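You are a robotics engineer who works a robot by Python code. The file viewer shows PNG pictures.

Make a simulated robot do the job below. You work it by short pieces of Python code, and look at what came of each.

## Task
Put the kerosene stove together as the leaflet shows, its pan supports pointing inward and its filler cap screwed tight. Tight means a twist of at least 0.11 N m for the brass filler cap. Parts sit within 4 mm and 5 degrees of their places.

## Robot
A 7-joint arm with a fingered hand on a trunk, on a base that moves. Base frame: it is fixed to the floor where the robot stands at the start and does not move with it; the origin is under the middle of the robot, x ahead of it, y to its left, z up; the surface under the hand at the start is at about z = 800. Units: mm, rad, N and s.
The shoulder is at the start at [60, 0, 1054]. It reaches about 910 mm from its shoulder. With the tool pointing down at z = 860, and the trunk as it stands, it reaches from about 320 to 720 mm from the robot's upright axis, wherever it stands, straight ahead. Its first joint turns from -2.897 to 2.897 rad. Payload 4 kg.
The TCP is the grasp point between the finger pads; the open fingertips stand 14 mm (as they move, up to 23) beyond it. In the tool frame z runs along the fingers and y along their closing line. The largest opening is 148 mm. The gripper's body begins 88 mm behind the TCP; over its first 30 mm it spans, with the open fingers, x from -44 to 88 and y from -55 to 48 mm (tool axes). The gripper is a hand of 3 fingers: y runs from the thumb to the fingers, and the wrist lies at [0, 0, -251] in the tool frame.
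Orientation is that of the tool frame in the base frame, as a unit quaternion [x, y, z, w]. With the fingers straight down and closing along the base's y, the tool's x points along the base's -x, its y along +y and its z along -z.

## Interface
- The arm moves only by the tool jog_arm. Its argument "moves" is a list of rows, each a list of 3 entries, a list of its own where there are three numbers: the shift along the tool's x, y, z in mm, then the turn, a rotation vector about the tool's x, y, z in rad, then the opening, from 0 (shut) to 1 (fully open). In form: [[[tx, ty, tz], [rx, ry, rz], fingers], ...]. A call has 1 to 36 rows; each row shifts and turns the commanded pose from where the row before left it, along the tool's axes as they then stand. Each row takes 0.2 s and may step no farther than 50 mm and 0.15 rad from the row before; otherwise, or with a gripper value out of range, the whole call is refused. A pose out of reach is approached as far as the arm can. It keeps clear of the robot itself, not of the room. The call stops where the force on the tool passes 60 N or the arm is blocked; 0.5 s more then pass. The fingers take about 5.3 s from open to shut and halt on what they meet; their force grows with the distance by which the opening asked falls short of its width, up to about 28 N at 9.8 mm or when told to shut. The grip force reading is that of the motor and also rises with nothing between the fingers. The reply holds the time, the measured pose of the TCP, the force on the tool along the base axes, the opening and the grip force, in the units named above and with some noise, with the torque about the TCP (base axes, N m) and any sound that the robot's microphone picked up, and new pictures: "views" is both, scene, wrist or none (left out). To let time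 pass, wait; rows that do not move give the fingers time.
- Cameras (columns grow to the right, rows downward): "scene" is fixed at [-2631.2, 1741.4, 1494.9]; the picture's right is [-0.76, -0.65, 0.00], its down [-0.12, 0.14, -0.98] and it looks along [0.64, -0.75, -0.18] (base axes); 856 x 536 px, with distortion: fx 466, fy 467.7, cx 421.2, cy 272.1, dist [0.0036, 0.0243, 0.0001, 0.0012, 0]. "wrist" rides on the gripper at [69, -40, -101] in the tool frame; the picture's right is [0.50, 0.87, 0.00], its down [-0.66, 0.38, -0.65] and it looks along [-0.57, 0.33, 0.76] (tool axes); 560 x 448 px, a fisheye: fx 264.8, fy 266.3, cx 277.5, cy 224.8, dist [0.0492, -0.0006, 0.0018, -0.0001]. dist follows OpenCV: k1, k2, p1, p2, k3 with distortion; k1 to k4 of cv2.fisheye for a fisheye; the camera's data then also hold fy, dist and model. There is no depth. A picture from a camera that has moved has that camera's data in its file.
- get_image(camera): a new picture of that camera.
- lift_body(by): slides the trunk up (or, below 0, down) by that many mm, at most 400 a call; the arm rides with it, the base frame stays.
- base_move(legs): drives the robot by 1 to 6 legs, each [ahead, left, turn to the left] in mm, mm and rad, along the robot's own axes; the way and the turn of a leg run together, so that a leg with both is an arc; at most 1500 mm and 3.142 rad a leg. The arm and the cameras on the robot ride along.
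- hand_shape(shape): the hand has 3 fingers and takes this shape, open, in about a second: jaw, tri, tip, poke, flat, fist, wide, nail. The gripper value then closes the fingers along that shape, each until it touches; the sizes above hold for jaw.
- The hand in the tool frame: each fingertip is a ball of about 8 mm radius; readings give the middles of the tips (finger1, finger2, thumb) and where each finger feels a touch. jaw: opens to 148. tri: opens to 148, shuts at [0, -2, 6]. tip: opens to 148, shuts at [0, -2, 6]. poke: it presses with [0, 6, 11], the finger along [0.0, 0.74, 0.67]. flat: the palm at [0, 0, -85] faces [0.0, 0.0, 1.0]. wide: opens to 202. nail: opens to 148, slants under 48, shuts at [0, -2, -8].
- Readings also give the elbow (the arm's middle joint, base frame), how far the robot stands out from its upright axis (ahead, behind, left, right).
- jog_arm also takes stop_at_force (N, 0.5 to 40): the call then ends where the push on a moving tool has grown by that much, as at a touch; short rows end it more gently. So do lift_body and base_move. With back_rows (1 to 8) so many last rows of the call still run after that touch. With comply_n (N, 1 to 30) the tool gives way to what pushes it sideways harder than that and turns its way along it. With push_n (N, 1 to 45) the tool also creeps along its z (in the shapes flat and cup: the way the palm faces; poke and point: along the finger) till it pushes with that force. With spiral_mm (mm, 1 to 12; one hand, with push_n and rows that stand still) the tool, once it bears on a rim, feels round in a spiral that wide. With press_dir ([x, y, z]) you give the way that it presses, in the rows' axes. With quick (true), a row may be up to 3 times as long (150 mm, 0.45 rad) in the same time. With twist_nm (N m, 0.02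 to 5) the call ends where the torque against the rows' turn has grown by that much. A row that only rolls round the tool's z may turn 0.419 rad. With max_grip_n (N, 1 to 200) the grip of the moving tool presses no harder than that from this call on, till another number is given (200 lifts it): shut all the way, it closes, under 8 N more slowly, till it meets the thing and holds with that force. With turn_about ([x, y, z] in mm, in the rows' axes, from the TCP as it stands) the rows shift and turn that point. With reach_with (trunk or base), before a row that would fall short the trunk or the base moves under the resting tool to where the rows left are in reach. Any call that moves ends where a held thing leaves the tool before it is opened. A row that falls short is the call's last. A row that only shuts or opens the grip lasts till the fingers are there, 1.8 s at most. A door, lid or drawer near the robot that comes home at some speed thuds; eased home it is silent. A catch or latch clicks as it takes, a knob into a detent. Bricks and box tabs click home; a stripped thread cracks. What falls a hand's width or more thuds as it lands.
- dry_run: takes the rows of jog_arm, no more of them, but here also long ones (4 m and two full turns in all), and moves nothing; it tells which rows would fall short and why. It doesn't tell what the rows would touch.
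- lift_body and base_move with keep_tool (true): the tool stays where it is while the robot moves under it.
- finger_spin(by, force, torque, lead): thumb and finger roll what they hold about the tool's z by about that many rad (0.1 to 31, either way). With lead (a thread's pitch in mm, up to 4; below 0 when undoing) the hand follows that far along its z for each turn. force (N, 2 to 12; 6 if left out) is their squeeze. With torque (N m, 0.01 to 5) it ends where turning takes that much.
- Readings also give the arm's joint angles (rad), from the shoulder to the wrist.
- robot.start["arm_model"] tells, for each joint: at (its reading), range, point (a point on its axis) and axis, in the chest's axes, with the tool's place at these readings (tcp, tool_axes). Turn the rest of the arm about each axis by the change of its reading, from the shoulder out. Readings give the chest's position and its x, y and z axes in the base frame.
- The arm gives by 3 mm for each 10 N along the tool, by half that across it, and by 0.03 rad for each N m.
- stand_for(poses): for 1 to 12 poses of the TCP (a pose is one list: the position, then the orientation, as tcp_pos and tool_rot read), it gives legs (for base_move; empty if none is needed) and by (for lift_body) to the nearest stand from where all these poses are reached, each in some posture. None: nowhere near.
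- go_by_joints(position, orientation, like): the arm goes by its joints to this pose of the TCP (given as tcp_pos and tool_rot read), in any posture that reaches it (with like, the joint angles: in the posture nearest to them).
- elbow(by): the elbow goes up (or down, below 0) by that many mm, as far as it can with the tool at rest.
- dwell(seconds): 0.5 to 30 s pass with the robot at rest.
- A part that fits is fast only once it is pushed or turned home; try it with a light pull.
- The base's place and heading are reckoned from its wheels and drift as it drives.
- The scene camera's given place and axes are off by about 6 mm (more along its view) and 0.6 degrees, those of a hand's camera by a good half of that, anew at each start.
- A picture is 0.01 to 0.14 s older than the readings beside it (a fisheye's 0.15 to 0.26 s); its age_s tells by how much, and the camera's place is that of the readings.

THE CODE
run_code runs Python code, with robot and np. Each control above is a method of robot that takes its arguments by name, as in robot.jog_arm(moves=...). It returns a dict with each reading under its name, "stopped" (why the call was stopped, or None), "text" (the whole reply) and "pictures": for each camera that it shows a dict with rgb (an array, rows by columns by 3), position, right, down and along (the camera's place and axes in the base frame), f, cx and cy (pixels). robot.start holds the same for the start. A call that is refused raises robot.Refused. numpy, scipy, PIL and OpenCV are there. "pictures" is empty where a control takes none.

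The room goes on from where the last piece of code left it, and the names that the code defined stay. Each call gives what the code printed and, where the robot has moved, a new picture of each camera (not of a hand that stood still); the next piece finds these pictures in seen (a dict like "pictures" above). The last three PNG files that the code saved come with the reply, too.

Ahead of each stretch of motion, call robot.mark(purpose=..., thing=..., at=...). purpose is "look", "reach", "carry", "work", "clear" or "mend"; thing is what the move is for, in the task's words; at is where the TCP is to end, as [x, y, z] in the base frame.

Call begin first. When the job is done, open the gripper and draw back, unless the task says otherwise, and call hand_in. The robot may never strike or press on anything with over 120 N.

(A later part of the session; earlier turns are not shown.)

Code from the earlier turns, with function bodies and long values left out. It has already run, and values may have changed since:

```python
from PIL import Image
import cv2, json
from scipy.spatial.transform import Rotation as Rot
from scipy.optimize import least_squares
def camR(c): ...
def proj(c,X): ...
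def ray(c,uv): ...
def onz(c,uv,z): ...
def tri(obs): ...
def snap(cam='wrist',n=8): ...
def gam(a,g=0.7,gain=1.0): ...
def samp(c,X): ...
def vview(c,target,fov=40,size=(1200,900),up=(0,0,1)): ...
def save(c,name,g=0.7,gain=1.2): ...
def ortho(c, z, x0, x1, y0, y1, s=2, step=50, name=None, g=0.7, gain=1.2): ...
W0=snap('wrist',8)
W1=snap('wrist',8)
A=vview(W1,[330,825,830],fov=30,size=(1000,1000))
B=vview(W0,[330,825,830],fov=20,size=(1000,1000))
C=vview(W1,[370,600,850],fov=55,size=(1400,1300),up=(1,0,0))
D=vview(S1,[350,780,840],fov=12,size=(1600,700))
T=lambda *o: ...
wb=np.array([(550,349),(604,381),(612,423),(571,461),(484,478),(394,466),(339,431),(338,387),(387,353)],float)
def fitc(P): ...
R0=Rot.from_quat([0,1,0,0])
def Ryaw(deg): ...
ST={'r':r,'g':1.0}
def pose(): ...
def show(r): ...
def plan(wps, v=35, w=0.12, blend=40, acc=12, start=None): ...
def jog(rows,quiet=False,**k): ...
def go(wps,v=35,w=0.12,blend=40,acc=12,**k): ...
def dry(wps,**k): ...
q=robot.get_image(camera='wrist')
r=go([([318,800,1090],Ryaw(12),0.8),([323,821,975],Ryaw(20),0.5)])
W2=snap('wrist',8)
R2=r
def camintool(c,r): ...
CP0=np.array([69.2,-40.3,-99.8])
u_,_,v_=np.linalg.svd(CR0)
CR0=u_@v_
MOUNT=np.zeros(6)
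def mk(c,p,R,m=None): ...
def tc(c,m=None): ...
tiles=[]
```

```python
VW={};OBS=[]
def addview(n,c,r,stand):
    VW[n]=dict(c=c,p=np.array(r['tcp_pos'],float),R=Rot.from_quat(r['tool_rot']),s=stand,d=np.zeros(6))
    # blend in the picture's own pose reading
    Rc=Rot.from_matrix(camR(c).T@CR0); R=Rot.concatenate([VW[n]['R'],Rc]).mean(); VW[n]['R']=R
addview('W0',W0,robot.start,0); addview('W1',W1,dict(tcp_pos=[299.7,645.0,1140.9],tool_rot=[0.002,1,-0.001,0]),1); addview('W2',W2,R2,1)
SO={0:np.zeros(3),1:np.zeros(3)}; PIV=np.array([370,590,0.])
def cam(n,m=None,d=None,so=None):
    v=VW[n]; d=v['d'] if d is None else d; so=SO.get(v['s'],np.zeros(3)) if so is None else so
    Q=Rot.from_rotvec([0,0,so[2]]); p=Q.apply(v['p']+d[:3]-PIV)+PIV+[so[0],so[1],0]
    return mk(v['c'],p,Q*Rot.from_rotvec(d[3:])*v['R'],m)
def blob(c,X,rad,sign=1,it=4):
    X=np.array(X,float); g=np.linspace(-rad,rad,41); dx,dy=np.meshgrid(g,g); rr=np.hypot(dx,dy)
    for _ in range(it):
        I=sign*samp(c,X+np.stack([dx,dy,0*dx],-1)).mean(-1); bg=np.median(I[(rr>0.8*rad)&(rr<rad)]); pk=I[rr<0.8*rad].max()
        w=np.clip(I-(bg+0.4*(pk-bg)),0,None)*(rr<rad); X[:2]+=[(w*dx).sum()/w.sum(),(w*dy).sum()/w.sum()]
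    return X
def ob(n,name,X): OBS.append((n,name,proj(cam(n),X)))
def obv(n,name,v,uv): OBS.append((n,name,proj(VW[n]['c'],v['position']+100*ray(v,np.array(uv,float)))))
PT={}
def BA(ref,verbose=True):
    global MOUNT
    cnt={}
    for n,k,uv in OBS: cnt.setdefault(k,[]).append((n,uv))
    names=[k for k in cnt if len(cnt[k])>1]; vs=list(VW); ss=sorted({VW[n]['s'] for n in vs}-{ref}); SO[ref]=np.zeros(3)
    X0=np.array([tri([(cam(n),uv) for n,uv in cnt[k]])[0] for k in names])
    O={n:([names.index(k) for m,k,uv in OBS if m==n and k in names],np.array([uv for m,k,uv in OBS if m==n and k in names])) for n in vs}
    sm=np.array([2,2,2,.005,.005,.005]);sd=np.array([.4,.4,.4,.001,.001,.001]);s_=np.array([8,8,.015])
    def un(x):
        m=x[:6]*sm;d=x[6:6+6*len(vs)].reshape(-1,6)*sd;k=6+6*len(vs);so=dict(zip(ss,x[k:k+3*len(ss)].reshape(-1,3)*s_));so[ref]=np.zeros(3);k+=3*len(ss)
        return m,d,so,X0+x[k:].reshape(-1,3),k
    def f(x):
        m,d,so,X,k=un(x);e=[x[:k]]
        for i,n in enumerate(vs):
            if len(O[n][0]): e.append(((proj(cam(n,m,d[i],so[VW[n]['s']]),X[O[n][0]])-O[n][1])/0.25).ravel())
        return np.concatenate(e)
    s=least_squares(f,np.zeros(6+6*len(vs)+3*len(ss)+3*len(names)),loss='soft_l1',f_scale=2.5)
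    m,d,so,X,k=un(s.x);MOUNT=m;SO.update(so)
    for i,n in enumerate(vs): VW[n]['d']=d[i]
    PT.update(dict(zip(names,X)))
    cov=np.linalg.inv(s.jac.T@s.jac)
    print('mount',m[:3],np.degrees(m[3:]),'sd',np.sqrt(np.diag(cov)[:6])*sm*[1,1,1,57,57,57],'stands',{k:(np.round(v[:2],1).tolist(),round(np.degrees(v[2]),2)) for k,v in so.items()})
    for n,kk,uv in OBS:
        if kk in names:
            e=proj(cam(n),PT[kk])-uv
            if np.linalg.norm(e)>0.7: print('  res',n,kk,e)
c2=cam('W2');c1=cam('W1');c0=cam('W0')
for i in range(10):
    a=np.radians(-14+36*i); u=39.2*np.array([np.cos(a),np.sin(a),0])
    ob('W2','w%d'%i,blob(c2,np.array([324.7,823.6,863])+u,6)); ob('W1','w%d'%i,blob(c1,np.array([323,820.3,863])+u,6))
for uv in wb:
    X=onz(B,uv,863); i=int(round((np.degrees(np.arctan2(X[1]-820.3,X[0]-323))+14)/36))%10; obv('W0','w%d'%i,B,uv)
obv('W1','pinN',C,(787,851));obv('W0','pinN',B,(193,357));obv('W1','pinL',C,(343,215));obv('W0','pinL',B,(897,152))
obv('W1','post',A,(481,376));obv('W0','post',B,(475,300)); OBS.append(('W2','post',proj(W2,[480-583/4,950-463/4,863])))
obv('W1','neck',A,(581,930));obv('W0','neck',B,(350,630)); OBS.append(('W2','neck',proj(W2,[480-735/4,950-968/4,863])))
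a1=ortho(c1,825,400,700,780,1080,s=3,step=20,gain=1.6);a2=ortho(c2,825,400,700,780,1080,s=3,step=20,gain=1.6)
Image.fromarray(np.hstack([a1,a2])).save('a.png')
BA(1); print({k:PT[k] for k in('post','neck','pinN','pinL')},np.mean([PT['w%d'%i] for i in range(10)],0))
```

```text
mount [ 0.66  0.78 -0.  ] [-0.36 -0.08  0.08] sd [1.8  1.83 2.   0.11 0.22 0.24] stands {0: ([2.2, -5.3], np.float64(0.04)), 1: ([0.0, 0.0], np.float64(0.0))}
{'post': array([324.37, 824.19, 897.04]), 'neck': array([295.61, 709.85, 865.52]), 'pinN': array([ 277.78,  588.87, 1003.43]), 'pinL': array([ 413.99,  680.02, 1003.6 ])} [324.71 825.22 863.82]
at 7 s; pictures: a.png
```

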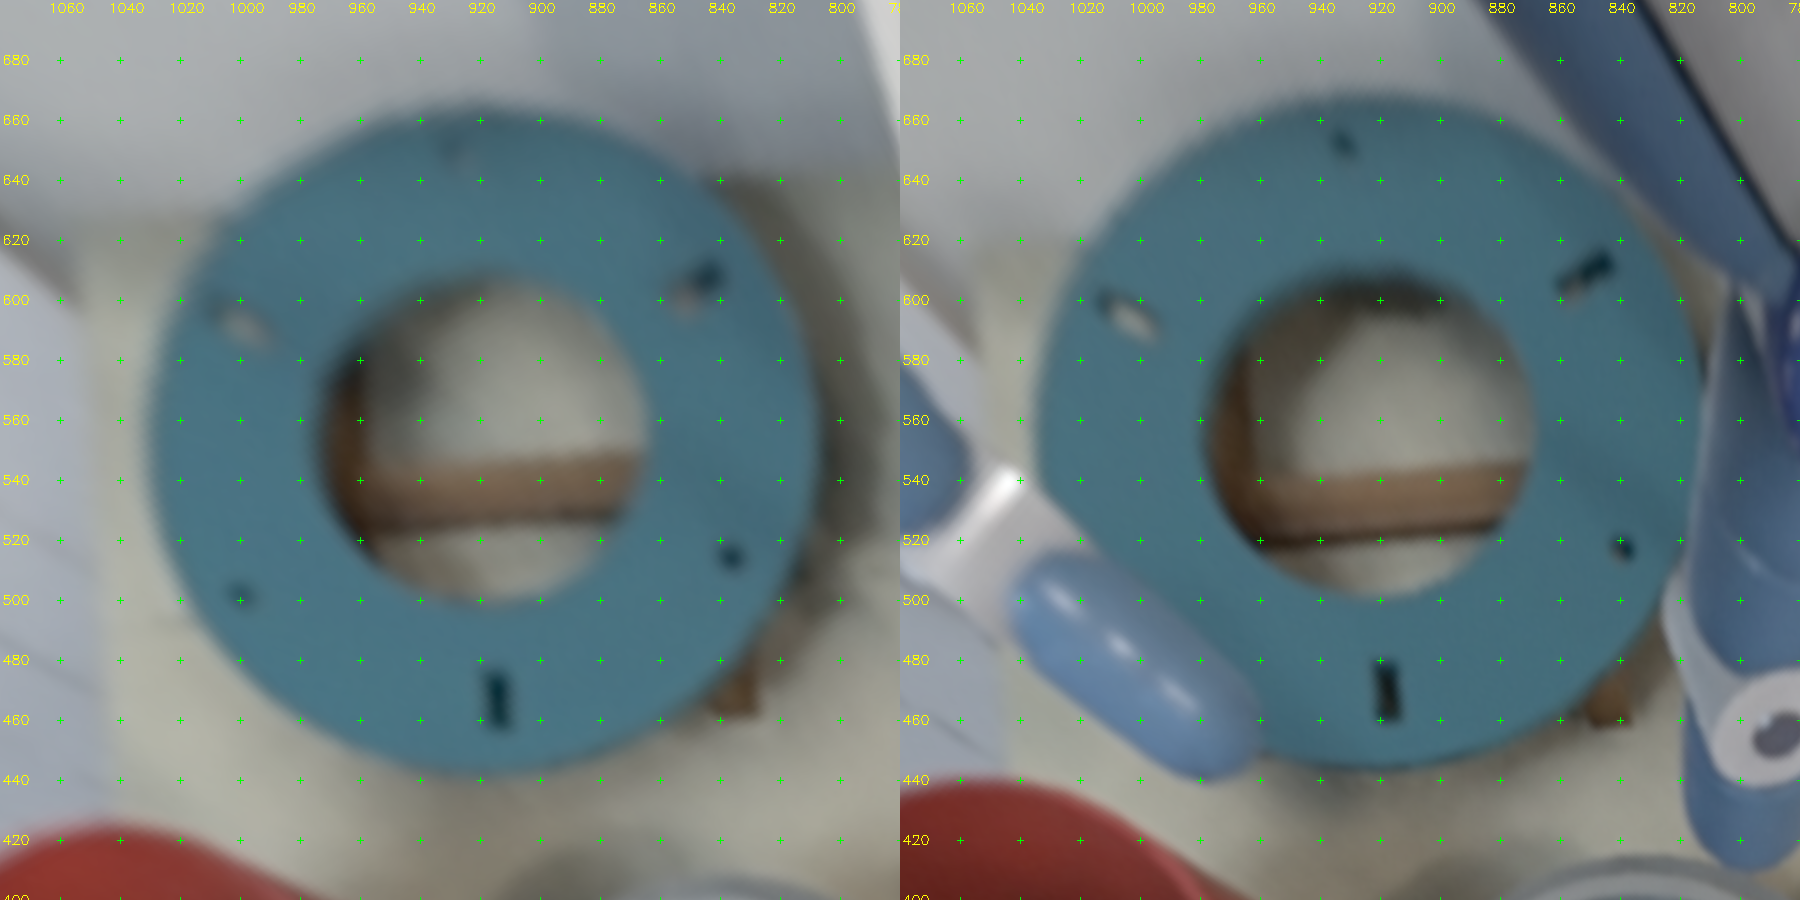

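```python
def opx(uv,x1,y1,s,z): return np.array([x1-uv[1]/s,y1-uv[0]/s,z])
for k,p1,p2 in(('rslotN',(497,699),(486,690)),('rholeR',(731,557),(721,548)),('rholeF',(455,152),(444,144)),('rslotL',(238,322),(229,315)),('rbar',(757,715),(730,726))):
    OBS.append(('W1',k,proj(c1,opx(p1,700,1080,3,825))));OBS.append(('W2',k,proj(c2,opx(p2,700,1080,3,825))))
r=go([([324.4,824.7,886],Ryaw(20),0.25)],v=20,acc=8)
W3=snap('wrist',6); addview('W3',W3,r,1); c3=cam('W3')
ortho(c3,864,240,420,730,920,s=6,step=20,name='a.png',gain=1.5);
```

```text
t 9.7 pos [324.9 823.6 885. ] yaw,ry,rx [19.92 -0.02 -0.11] F [0.0, -0.5, -0.1] M [0.01, -0.01, 0.02] gap 34.9 gf 0.0 STOP None
    {'fingertips': [[19.3, 11.0, 4.6], [-19.9, 10.8, 5.2], [0.1, -24.8, 5.0]], 'joint angles': [-0.548, 0.677, 0.339, 1.555, -0.258, 0.953, -0.956], "joints allow a turn about the tool's z of": [4.887, -2.443], 'robot x, y, heading': [-104.0, 460.8, 0.0]}
at 10 s; pictures: scene, wrist, a.png
```

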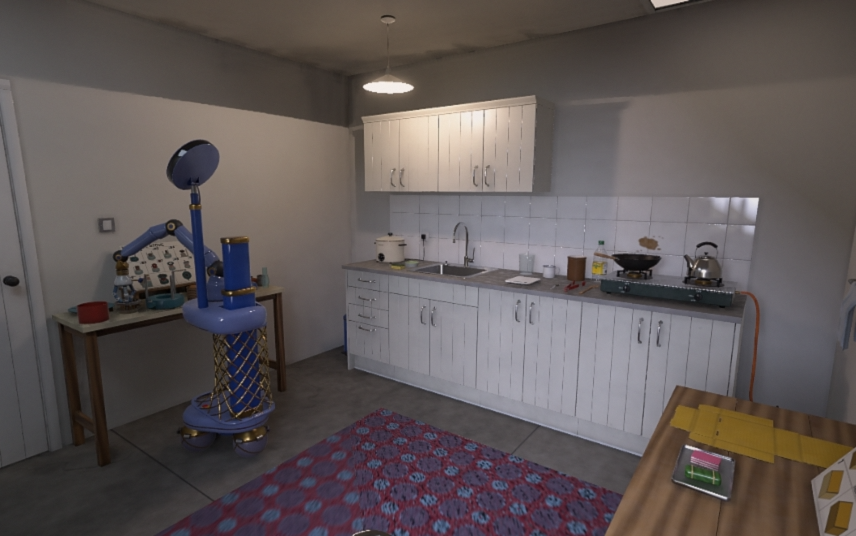

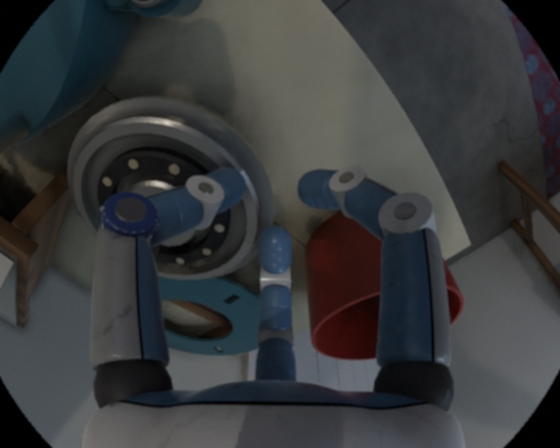

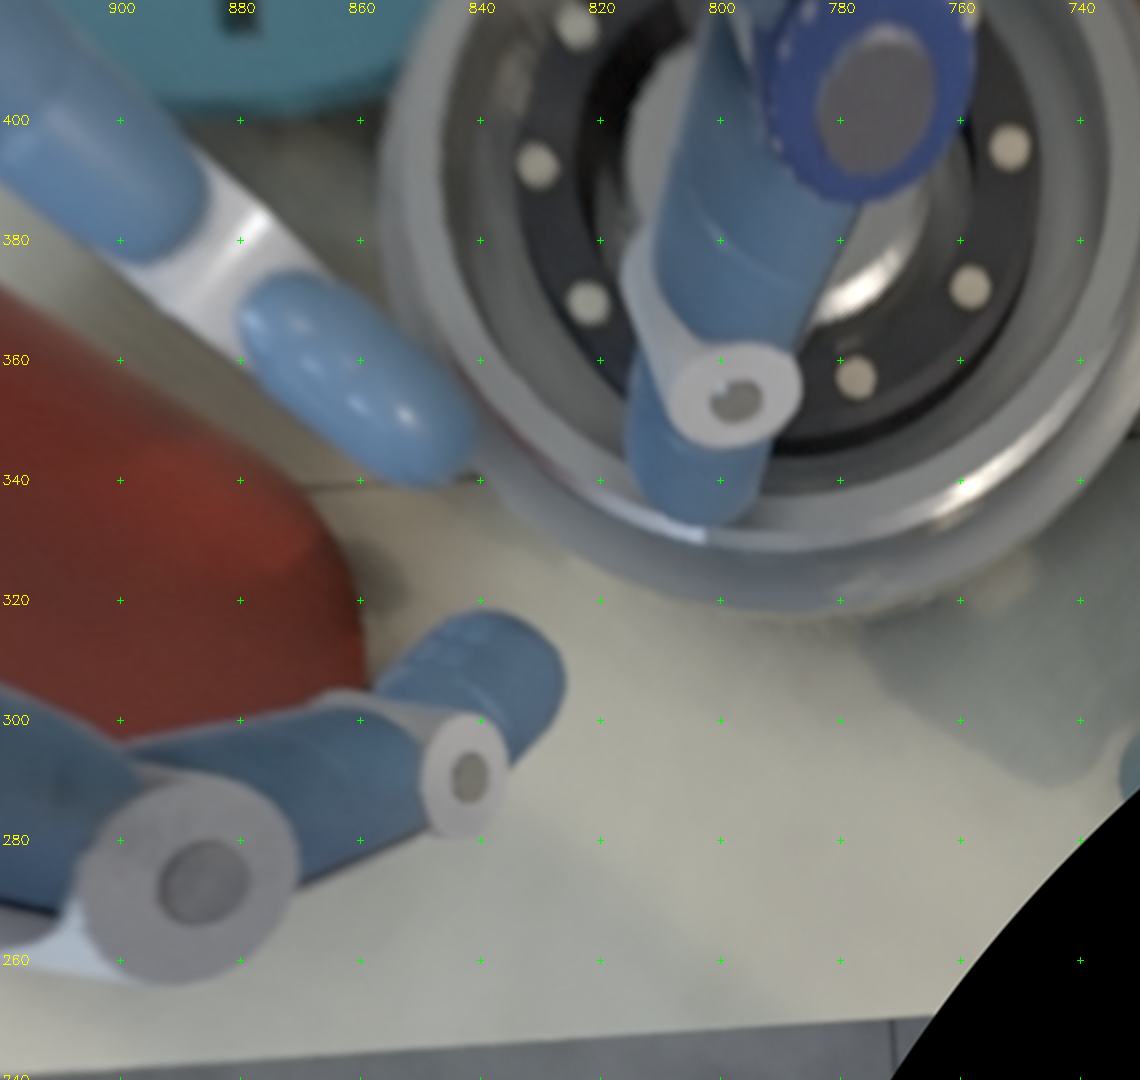

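```python
print(r['text'])
S3=snap('scene',24)
D3=vview(S3,[350,780,840],fov=12,size=(1600,700)); save(np.vstack([D['rgb'],D3['rgb']]),'a.png',gain=1.6)
W3b=snap('wrist',6); print(np.abs(W3b['rgb']-W3['rgb']).mean())
save(vview(c3,[394,791,850],fov=70,size=(1400,1200)),'b.png',gain=1.8)
ortho(c3,800,200,700,600,1100,s=2.5,step=20,name='c.png',gain=1.7);
```

```text
t: 9.7
tcp_pos: [324.9, 823.6, 885.0]
tool_rot: [-0.173, 0.985, -0.001, 0.0]
force: [0.0, -0.5, -0.1]
ft_torque: [0.01, -0.01, 0.02]
finger_gap: 34.9
grip_force: 0.0
shape: jaw
fingertips: [[19.3, 11.0, 4.6], [-19.9, 10.8, 5.2], [0.1, -24.8, 5.0]]
joint angles: [-0.548, 0.677, 0.339, 1.555, -0.258, 0.953, -0.956]
elbow: [152.6, 594.1, 1293.8]
joints allow a turn about the tool's z of: [4.887, -2.443]
trunk travel left (down, up): [-489.0, 101.0]
robot x, y, heading: [-104.0, 460.8, 0.0]
stands out: [480.0, 315.0, 419.0, 296.0]
chest position: [-103.9, 463.2, 1052.2]
chest axes: [[1.0, -0.0034, 0.0], [0.0034, 1.0, -0.0001], [0.0, 0.0001, 1.0]]
1.3123374
at 10 s; pictures: a.png, b.png, c.png
```

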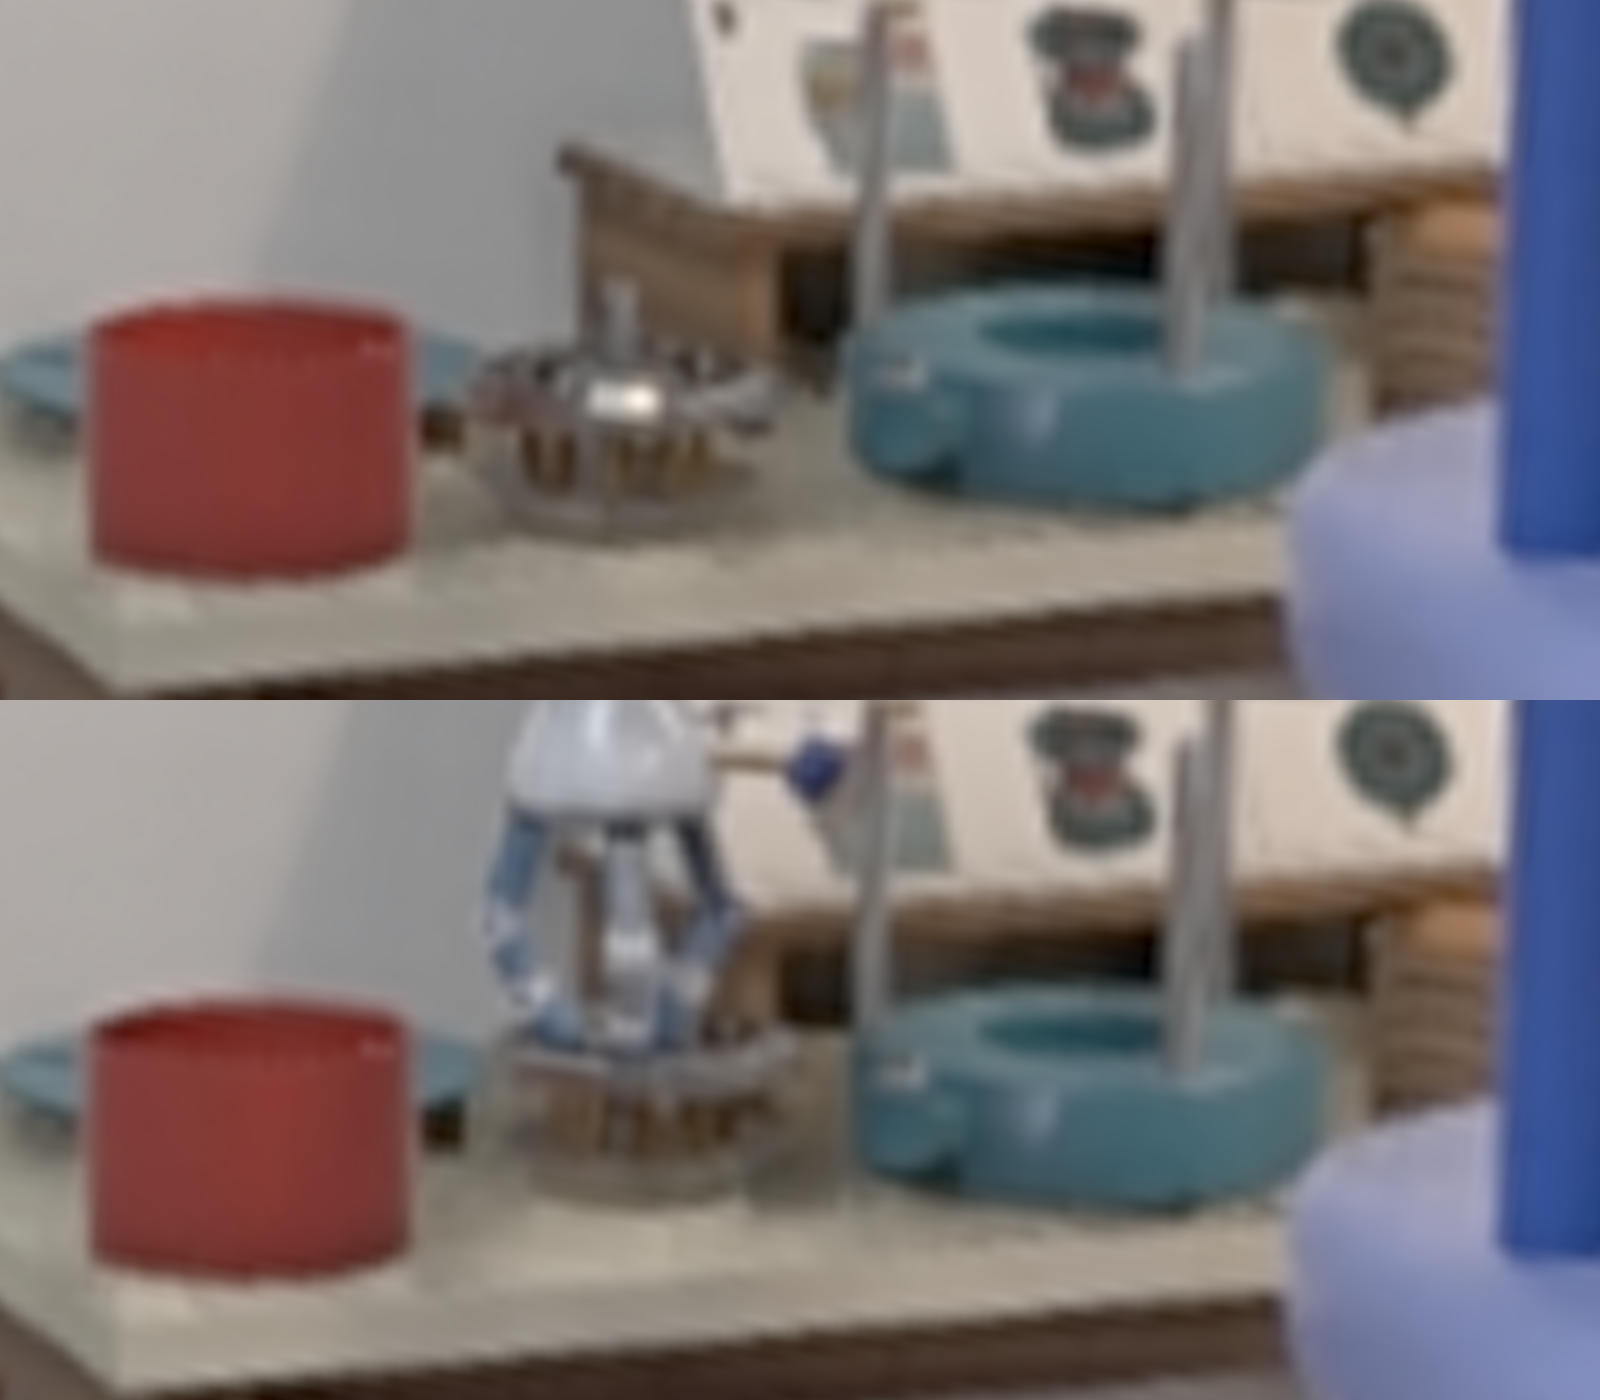

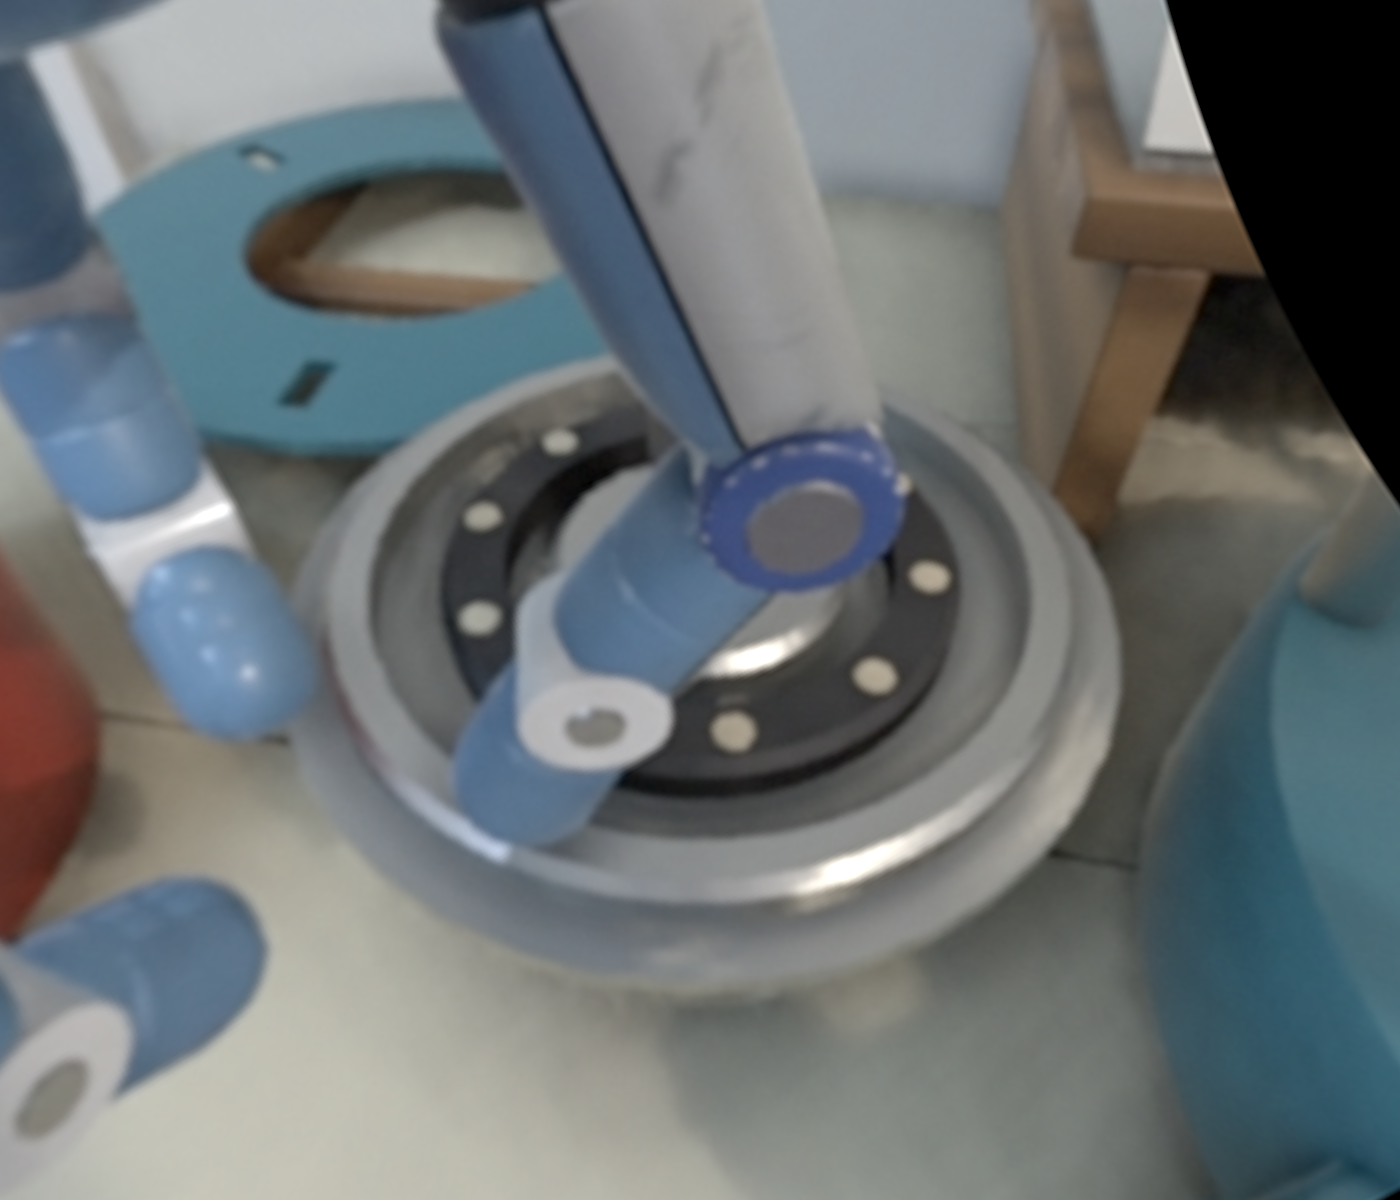

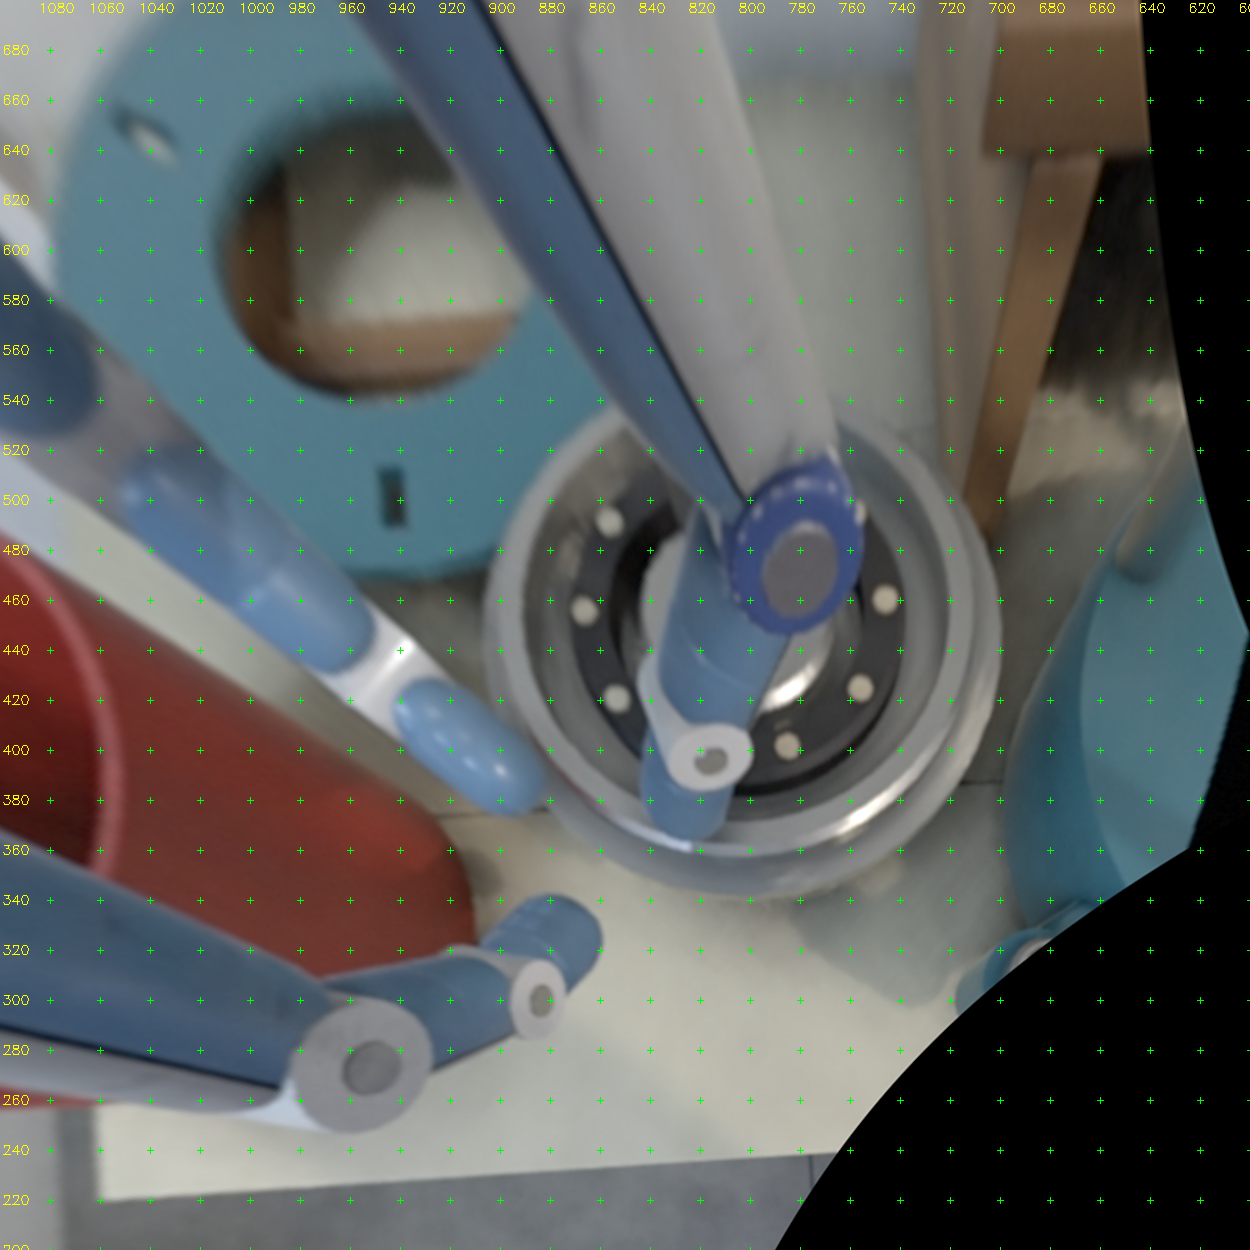

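```python
Vv=vview(c3,[394,791,850],fov=70,size=(1400,1200))
dots=[(560,441),(482,516),(480,618),(733,732),(874,676),(929,577)]
Xd=[blob(c3,onz(Vv,np.array(d,float),863.8),5.5) for d in dots]; f_=fitc(Xd); print(f_)
OBS.append(('W3','rslotN',proj(c3,onz(Vv,np.array([307,384.]),825))));OBS.append(('W3','rslotL',proj(c3,onz(Vv,np.array([262,157.]),825))))
robot.mark(purpose='mend',thing='wick holder',at=[float(f_[0]),float(f_[1]),886])
r=go([([335,819,935],None,0.28),([f_[0],f_[1],935],Ryaw(20),0.3)],v=25,acc=9,blend=25)
W4=snap('wrist',6); addview('W4',W4,r,1); c4=cam('W4')
ortho(c4,864,300,480,700,890,s=6,step=20,name='a.png',gain=1.5);
```

```text
[394.26 791.15  39.52   0.03]
t 11.6 pos [393.9 792.1 935.2] yaw,ry,rx [19.81 -0.09  0.13] F [-0.6, -0.7, -0.2] M [0.04, 0.0, -0.03] gap 43.4 gf 0.0 STOP None
    {'fingertips': [[25.5, 14.0, 5.6], [-25.8, 14.5, 5.9], [-0.5, -30.3, 5.7]], 'joint angles': [-0.435, 0.7, 0.344, 1.342, -0.239, 1.14, -1.119], "joints allow a turn about the tool's z of": [4.712, -2.269], 'robot x, y, heading': [-104.0, 460.8, 0.0]}
at 12 s; pictures: scene, wrist, a.png
```

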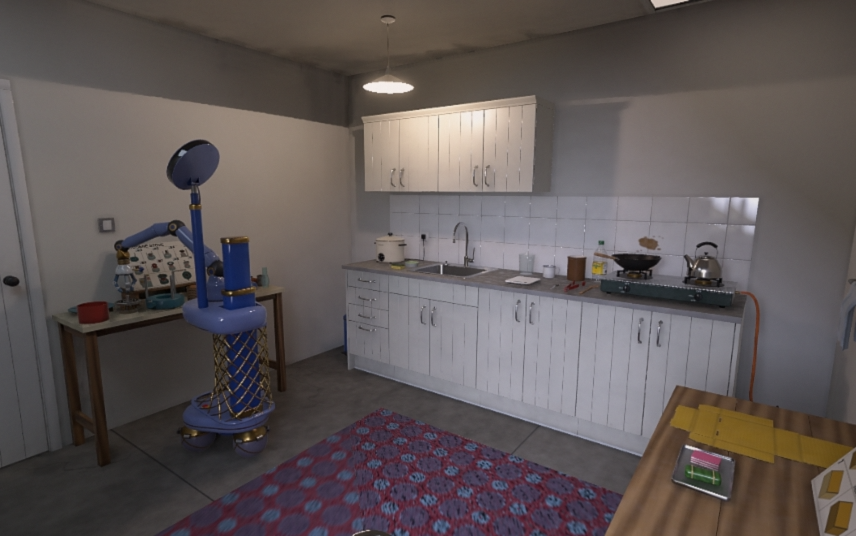

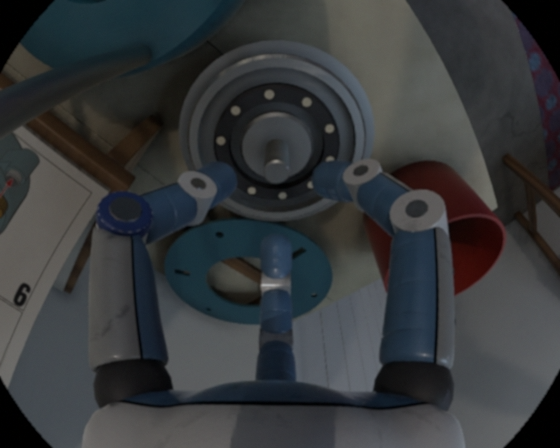

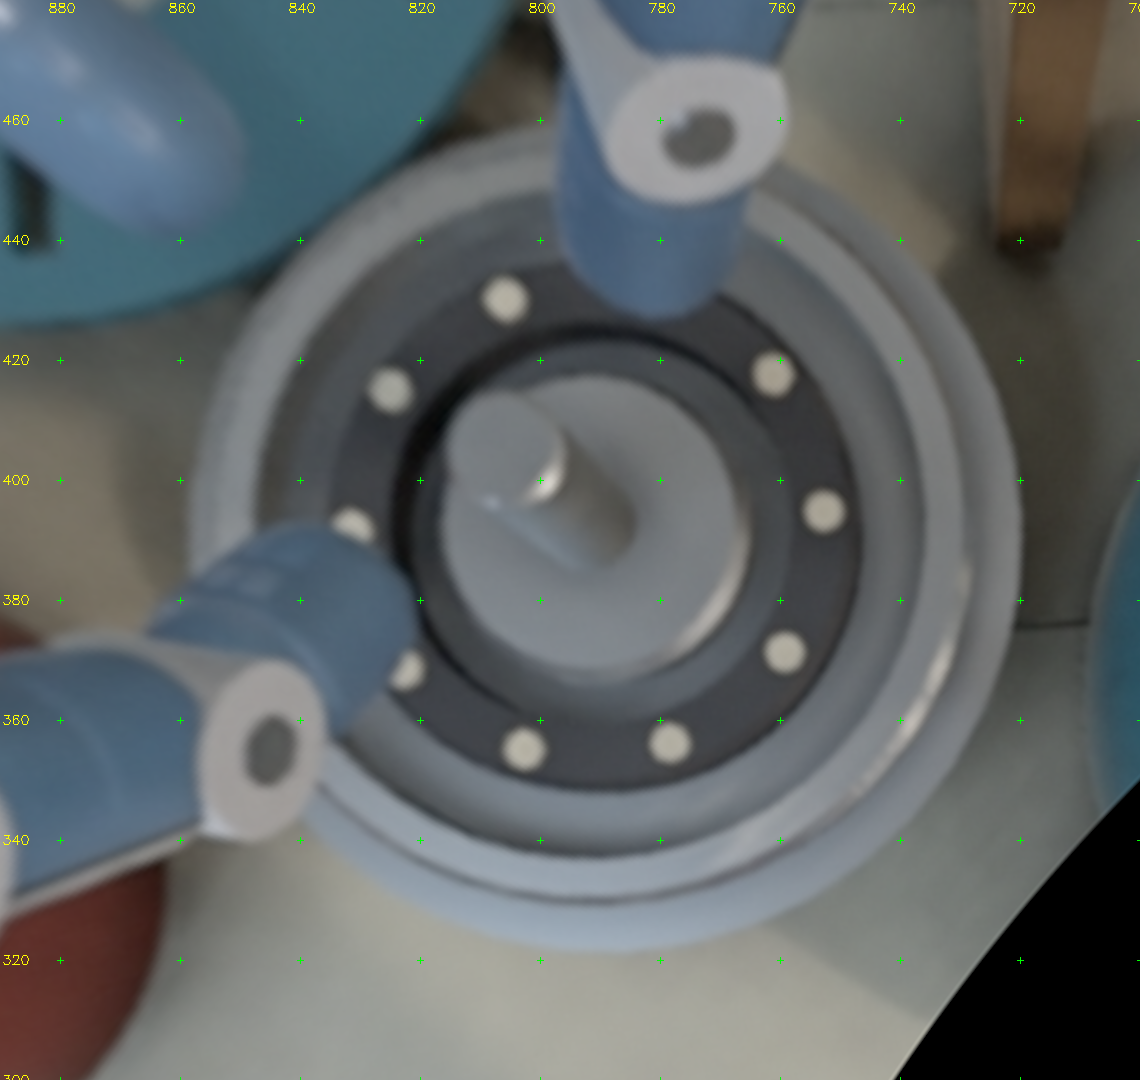

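```python
def wdots(c,ctr,ids,a0=-14,rad=5.5):
    return [blob(c,np.array(ctr,float)+39.3*np.array([np.cos(np.radians(a0+36*i)),np.sin(np.radians(a0+36*i)),0]),rad) for i in ids]
for i,X in zip((1,2,5,6,7,8,9),wdots(c4,[392.5,792.3,864],(1,2,5,6,7,8,9))): ob('W4','v%d'%i,X)
for X in Xd: ob('W3','v%d'%(int(round((np.degrees(np.arctan2(X[1]-791.15,X[0]-394.26))+14)/36))%10),X)
robot.mark(purpose='reach',thing='wick holder',at=[393,792,885])
r=go([([393.2,792,885],Ryaw(20),0.22)],v=18,acc=7)
W5=snap('wrist',4); addview('W5',W5,r,1); c5=cam('W5')
Xs=wdots(c5,[393,792,864],(5,6,7,8)); f_=fitc(Xs); print(f_)
def grip(g,n=1,**k): return jog([[[0,0,0],[0,0,0],g]]*n,**k)
if np.hypot(f_[0]-393,f_[1]-792)<3:
    for i,X in zip((5,6,7,8),Xs): ob('W5','v%d'%i,X)
    r=grip(0,1,max_grip_n=200)
    W6=snap('wrist',4); addview('W6',W6,r,1); c6=cam('W6'); print(fitc(wdots(c6,[393,792,864],(5,6,7,8))))
```

```text
t 13.1 pos [393.4 791.  885. ] yaw,ry,rx [20.51  0.   -0.  ] F [0.4, 0.7, 0.1] M [0.01, -0.03, -0.02] gap 32.7 gf 0.1 STOP None
    {'fingertips': [[20.4, 11.4, 6.0], [-19.9, 11.9, 5.2], [0.0, -23.9, 6.0]], 'joint angles': [-0.442, 0.764, 0.33, 1.395, -0.264, 1.026, -1.108], "joints allow a turn about the tool's z of": [4.887, -2.269], 'robot x, y, heading': [-104.0, 460.8, 0.0]}
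[392.82 792.44  40.59   0.09]
t 15.4 pos [393.2 790.7 885.1] yaw,ry,rx [20.51  0.   -0.  ] F [-0.9, -0.8, -0.3] M [0.01, -0.03, 0.01] gap 12.8 gf 19.1 STOP None
    {'mean force': [-0.09, -0.08, 0.03], 'fingertips': [[13.1, 6.7, 4.6], [-8.8, 4.5, 5.4], [0.2, -12.3, 4.6]], 'touch': [[8.4, 4.8, 5.1], [-4.4, 3.0, 5.6], [1.3, -8.3, 4.2]], 'joint angles': [-0.442, 0.761, 0.33, 1.398, -0.264, 1.025, -1.108], "joints allow a turn about the tool's z of": [4.887, -2.269], 'robot x, y, heading': [-104.0, 460.8, 0.0]}
[391.79 789.59  38.5    0.19]
at 15 s; pictures: scene, wrist
```

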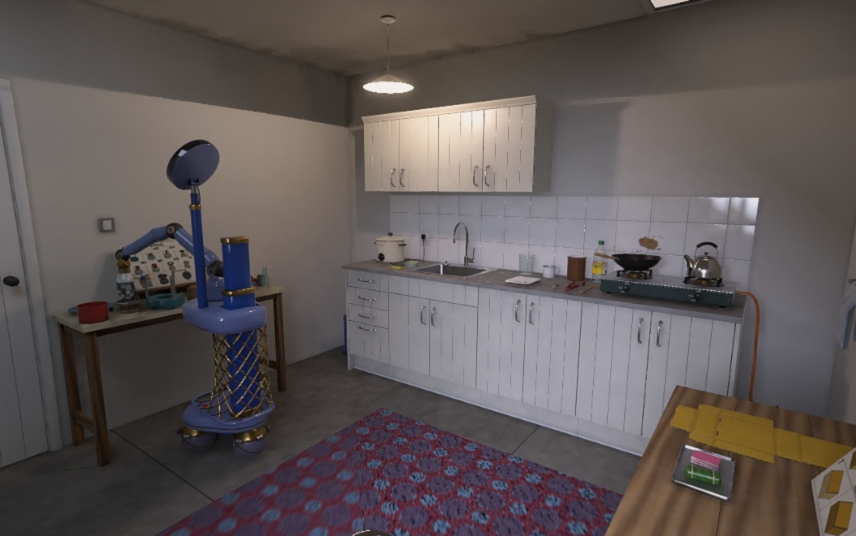

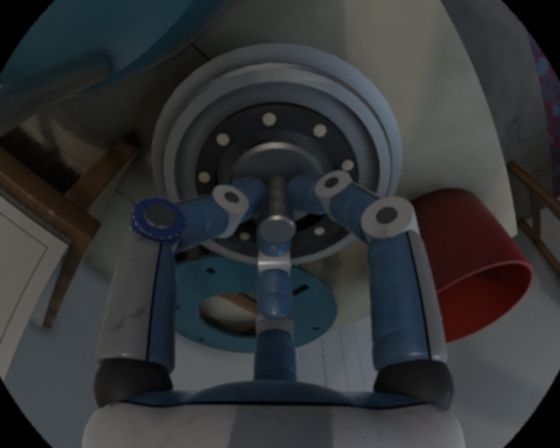

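```python
robot.mark(purpose='carry',thing='wick holder',at=[372,593,895])
p,R=pose()
r=go([([p[0],p[1],1105],None,None),([388,745,1115],None,None)],v=30,acc=5,blend=30)
W7=snap('wrist',6); addview('W7',W7,r,1); c7=cam('W7')
S7=snap('scene',16); save(vview(S7,[380,750,950],fov=12,size=(1400,1100)),'b.png',gain=1.6)
ortho(c7,855,240,520,460,760,s=4,step=20,name='a.png',gain=1.7);
```

```text
t 19.2 pos [ 388.3  745.4 1114.9] yaw,ry,rx [20.51  0.   -0.  ] F [-0.2, -0.8, -2.2] M [0.0, -0.02, 0.03] gap 13.3 gf 27.7 STOP None
    {'fingertips': [[13.0, 8.0, 4.6], [-8.0, 5.2, 5.7], [0.0, -12.5, 4.5]], 'touch': [[10.1, 5.0, 4.7], [-2.6, 4.0, 4.5], [0.1, -7.4, 4.7]], 'joint angles': [-0.365, 0.517, 0.377, 1.084, -0.183, 1.571, -1.236], "joints allow a turn about the tool's z of": [4.538, -1.92], 'robot x, y, heading': [-104.0, 460.8, 0.0]}
at 19 s; pictures: scene, wrist, b.png, a.png
```

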